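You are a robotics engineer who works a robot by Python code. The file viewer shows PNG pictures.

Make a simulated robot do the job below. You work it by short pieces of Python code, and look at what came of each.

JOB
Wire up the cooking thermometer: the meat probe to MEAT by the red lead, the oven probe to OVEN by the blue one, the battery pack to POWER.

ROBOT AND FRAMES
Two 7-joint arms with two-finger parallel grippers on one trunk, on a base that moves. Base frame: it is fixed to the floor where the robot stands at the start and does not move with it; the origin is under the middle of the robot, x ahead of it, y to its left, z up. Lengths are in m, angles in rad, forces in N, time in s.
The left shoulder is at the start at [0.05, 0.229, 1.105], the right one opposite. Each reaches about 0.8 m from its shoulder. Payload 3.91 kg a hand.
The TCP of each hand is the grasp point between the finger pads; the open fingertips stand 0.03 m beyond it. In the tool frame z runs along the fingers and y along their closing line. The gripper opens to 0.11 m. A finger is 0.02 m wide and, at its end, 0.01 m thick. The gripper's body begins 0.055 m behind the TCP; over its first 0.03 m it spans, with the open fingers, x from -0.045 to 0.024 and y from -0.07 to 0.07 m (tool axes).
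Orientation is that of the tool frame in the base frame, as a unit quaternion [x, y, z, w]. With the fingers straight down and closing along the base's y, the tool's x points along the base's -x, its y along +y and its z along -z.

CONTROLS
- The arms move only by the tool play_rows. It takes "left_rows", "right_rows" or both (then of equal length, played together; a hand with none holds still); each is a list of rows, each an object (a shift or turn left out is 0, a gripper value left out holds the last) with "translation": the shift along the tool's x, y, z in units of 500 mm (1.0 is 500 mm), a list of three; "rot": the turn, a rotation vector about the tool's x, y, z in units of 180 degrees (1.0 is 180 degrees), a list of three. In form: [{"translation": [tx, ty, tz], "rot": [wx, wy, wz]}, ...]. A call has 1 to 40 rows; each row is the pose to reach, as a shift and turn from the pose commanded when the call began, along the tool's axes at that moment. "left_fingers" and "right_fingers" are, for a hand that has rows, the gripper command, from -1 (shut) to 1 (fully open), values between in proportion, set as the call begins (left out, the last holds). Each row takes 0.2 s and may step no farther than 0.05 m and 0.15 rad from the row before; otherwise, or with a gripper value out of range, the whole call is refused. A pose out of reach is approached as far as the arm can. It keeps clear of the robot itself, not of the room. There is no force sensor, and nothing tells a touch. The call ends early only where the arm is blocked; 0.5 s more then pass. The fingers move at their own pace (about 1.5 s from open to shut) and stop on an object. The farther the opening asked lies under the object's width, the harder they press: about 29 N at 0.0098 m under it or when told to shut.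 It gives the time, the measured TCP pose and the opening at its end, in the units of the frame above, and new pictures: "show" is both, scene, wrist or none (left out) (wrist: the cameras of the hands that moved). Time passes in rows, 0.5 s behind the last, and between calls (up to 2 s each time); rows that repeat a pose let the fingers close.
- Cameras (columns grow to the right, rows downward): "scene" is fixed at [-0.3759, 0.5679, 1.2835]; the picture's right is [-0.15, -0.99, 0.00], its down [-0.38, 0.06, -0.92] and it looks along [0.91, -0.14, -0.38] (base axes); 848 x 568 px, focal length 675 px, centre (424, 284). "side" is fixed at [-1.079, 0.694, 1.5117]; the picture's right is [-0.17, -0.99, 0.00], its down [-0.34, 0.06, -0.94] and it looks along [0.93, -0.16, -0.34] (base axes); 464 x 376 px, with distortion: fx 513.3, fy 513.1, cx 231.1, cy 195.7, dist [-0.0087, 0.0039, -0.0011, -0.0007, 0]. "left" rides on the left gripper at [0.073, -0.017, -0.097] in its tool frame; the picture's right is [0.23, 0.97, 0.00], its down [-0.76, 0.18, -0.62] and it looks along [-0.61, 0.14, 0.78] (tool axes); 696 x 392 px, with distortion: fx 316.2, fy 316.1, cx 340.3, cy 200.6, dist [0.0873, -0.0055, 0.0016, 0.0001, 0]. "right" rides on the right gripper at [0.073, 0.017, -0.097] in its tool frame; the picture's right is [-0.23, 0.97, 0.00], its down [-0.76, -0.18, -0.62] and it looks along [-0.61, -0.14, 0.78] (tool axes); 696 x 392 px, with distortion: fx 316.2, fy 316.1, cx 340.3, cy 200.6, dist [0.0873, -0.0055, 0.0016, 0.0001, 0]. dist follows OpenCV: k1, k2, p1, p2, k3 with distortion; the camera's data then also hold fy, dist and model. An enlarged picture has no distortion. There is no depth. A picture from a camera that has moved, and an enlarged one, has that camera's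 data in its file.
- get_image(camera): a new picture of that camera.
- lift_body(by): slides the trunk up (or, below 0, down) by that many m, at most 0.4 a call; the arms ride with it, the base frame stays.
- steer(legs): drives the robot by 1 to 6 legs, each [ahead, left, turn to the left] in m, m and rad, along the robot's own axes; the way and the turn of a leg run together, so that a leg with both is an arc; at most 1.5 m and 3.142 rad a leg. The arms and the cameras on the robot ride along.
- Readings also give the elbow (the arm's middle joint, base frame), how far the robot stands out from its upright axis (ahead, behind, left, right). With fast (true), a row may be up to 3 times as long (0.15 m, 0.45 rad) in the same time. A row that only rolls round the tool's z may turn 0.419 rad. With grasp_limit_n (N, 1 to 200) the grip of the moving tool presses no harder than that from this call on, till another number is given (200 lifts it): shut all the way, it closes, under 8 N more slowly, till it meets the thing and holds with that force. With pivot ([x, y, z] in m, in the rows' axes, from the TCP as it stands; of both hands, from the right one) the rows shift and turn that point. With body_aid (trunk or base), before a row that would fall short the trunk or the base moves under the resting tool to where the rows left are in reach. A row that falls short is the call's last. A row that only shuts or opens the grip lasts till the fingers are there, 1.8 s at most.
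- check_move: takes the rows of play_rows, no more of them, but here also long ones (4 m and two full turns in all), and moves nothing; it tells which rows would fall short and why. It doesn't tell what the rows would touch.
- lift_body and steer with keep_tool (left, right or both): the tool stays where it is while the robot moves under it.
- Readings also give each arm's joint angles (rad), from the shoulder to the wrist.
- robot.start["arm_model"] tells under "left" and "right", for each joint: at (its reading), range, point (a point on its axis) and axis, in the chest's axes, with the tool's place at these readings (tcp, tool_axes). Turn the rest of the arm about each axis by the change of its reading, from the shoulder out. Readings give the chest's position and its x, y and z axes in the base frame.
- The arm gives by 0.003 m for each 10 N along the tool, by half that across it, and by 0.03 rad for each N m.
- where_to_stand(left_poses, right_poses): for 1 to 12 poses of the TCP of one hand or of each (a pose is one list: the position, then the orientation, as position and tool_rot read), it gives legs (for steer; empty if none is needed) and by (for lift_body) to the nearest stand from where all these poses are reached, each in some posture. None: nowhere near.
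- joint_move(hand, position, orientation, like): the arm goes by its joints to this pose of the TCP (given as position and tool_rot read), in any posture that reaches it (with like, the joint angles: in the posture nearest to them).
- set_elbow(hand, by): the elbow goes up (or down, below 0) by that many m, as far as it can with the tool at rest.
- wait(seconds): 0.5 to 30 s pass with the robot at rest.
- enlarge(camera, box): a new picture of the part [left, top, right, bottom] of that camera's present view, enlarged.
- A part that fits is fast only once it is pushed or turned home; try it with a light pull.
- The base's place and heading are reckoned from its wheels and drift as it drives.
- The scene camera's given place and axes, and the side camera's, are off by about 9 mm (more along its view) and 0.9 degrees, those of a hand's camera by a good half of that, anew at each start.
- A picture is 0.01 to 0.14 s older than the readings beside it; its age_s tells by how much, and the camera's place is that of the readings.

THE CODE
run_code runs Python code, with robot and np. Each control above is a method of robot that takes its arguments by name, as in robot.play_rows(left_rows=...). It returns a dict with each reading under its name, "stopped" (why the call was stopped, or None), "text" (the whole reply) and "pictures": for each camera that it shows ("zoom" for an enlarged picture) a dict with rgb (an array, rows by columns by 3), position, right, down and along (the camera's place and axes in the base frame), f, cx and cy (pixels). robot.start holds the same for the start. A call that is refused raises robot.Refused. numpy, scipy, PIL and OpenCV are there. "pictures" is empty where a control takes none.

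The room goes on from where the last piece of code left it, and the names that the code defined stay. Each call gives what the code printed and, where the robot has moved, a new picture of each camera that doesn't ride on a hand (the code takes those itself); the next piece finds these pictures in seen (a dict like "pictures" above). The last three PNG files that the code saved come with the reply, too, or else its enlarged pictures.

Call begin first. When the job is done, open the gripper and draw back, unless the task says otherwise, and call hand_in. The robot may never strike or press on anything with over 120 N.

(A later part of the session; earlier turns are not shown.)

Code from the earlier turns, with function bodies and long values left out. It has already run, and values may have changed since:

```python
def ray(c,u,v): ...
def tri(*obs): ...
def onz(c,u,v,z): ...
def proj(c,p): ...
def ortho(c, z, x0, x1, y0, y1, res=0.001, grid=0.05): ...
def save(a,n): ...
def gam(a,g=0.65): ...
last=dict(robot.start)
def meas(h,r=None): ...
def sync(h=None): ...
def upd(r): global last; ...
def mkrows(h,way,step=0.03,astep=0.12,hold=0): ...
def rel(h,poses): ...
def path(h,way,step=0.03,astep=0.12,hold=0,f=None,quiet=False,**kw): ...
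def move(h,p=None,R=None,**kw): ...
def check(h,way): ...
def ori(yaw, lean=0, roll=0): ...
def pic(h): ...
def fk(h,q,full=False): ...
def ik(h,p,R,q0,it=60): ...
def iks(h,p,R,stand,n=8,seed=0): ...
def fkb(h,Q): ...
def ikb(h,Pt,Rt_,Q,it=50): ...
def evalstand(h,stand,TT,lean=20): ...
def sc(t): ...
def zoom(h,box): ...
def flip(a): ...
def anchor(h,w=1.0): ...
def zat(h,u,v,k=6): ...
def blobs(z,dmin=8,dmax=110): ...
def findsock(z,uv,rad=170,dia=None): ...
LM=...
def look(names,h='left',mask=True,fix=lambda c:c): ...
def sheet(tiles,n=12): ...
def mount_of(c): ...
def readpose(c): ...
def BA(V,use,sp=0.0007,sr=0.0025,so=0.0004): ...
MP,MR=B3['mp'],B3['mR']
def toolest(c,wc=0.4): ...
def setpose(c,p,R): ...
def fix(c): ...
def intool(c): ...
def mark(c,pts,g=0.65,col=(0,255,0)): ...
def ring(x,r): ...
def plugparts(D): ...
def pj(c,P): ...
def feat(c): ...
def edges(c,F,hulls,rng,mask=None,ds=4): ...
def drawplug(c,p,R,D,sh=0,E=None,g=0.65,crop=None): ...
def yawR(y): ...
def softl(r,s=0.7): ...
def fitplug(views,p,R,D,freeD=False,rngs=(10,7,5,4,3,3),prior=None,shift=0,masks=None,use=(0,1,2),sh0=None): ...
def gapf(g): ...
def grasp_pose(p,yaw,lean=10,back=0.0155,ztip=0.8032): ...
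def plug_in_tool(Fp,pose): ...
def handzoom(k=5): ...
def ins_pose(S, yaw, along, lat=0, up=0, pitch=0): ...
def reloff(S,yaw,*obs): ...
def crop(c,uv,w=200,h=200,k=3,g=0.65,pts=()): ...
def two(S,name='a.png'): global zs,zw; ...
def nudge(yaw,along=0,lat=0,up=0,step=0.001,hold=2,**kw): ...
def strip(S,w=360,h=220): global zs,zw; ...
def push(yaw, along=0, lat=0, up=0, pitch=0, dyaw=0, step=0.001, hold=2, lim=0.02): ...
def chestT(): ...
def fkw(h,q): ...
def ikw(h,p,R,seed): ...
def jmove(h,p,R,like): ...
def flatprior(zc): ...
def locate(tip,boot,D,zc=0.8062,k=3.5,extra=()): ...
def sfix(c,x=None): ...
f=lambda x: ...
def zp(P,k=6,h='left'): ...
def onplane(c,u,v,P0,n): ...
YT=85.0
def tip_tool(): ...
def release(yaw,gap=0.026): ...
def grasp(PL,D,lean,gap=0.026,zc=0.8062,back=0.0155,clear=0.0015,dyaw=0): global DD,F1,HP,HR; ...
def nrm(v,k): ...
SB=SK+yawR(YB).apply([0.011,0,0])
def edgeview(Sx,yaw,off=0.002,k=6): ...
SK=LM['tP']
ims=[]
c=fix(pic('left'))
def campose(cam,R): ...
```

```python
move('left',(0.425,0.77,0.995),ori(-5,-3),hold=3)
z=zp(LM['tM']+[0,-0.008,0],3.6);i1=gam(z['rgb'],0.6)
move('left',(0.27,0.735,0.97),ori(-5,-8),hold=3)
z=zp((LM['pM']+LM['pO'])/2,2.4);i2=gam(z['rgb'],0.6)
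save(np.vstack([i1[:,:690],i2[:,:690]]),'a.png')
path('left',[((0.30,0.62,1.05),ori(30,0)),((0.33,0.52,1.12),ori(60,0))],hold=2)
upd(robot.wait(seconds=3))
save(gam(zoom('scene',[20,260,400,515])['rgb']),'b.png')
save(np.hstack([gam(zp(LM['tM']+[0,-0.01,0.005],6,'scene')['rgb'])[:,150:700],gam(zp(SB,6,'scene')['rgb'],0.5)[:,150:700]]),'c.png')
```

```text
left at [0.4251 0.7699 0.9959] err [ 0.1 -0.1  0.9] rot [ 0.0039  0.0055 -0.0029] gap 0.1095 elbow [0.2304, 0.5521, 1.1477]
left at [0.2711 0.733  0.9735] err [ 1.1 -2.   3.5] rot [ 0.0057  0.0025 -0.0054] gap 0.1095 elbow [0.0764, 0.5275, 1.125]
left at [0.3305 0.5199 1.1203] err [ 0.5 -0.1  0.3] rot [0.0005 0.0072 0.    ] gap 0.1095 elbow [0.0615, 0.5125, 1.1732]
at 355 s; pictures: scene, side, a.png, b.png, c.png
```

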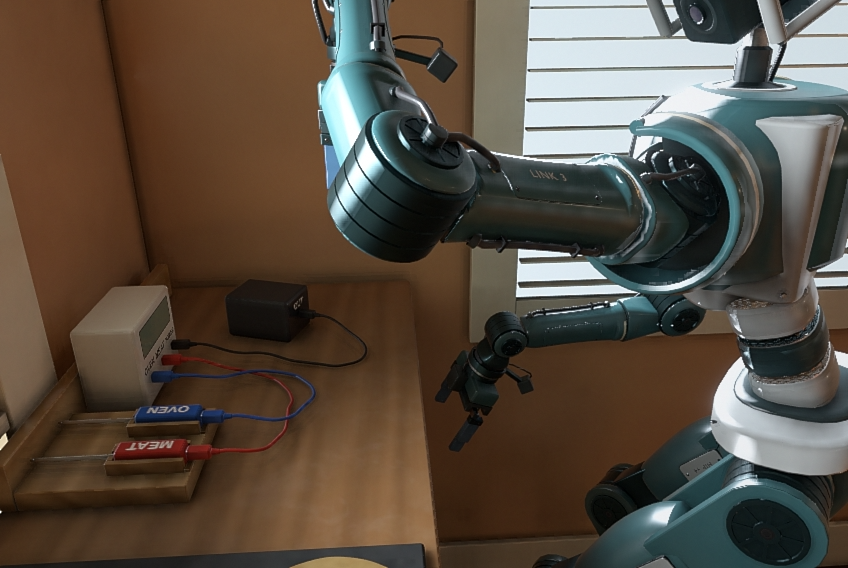

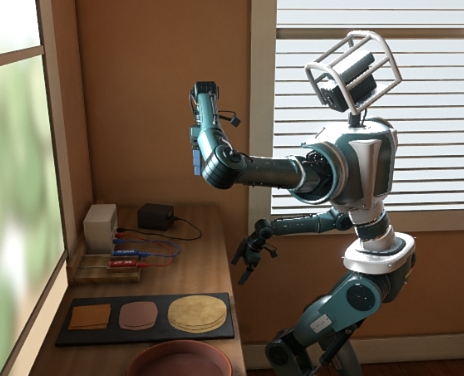

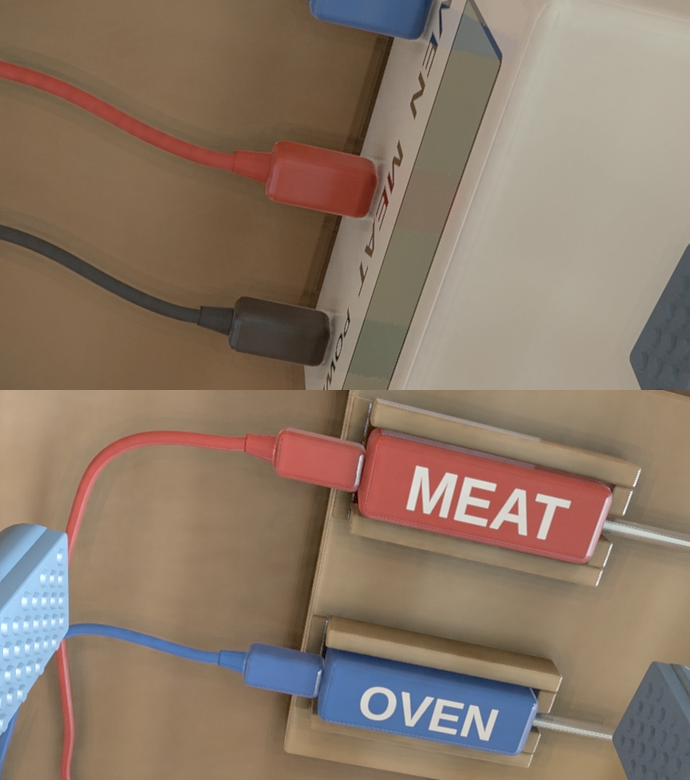

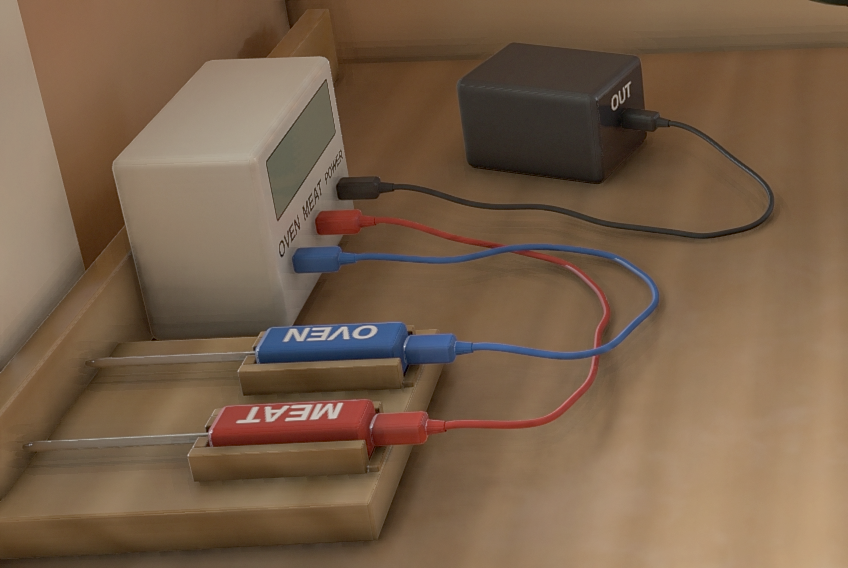

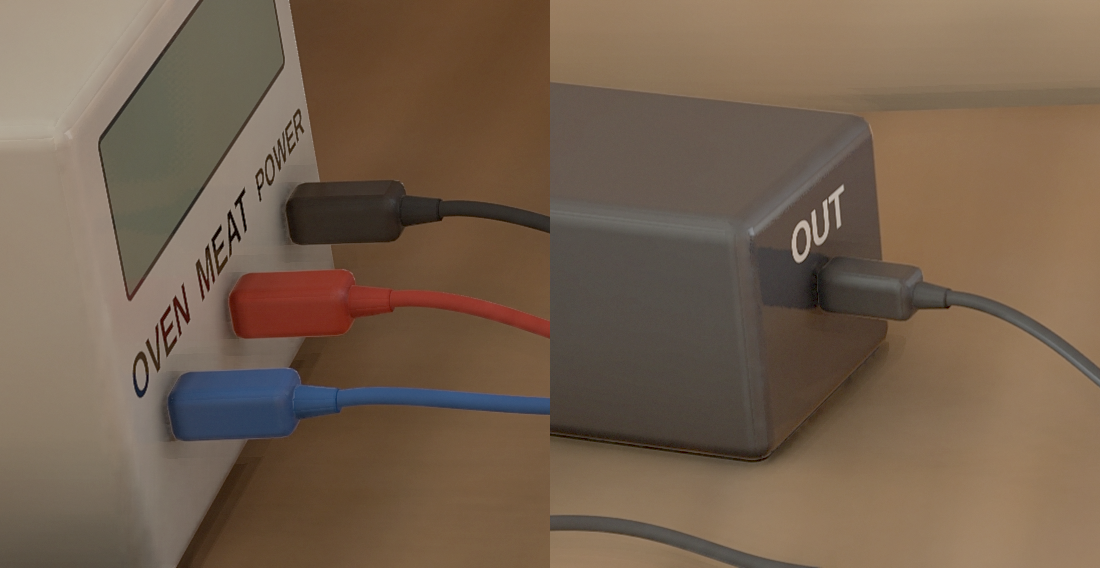

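Request:
hand_in()

```text
Handed in.
```

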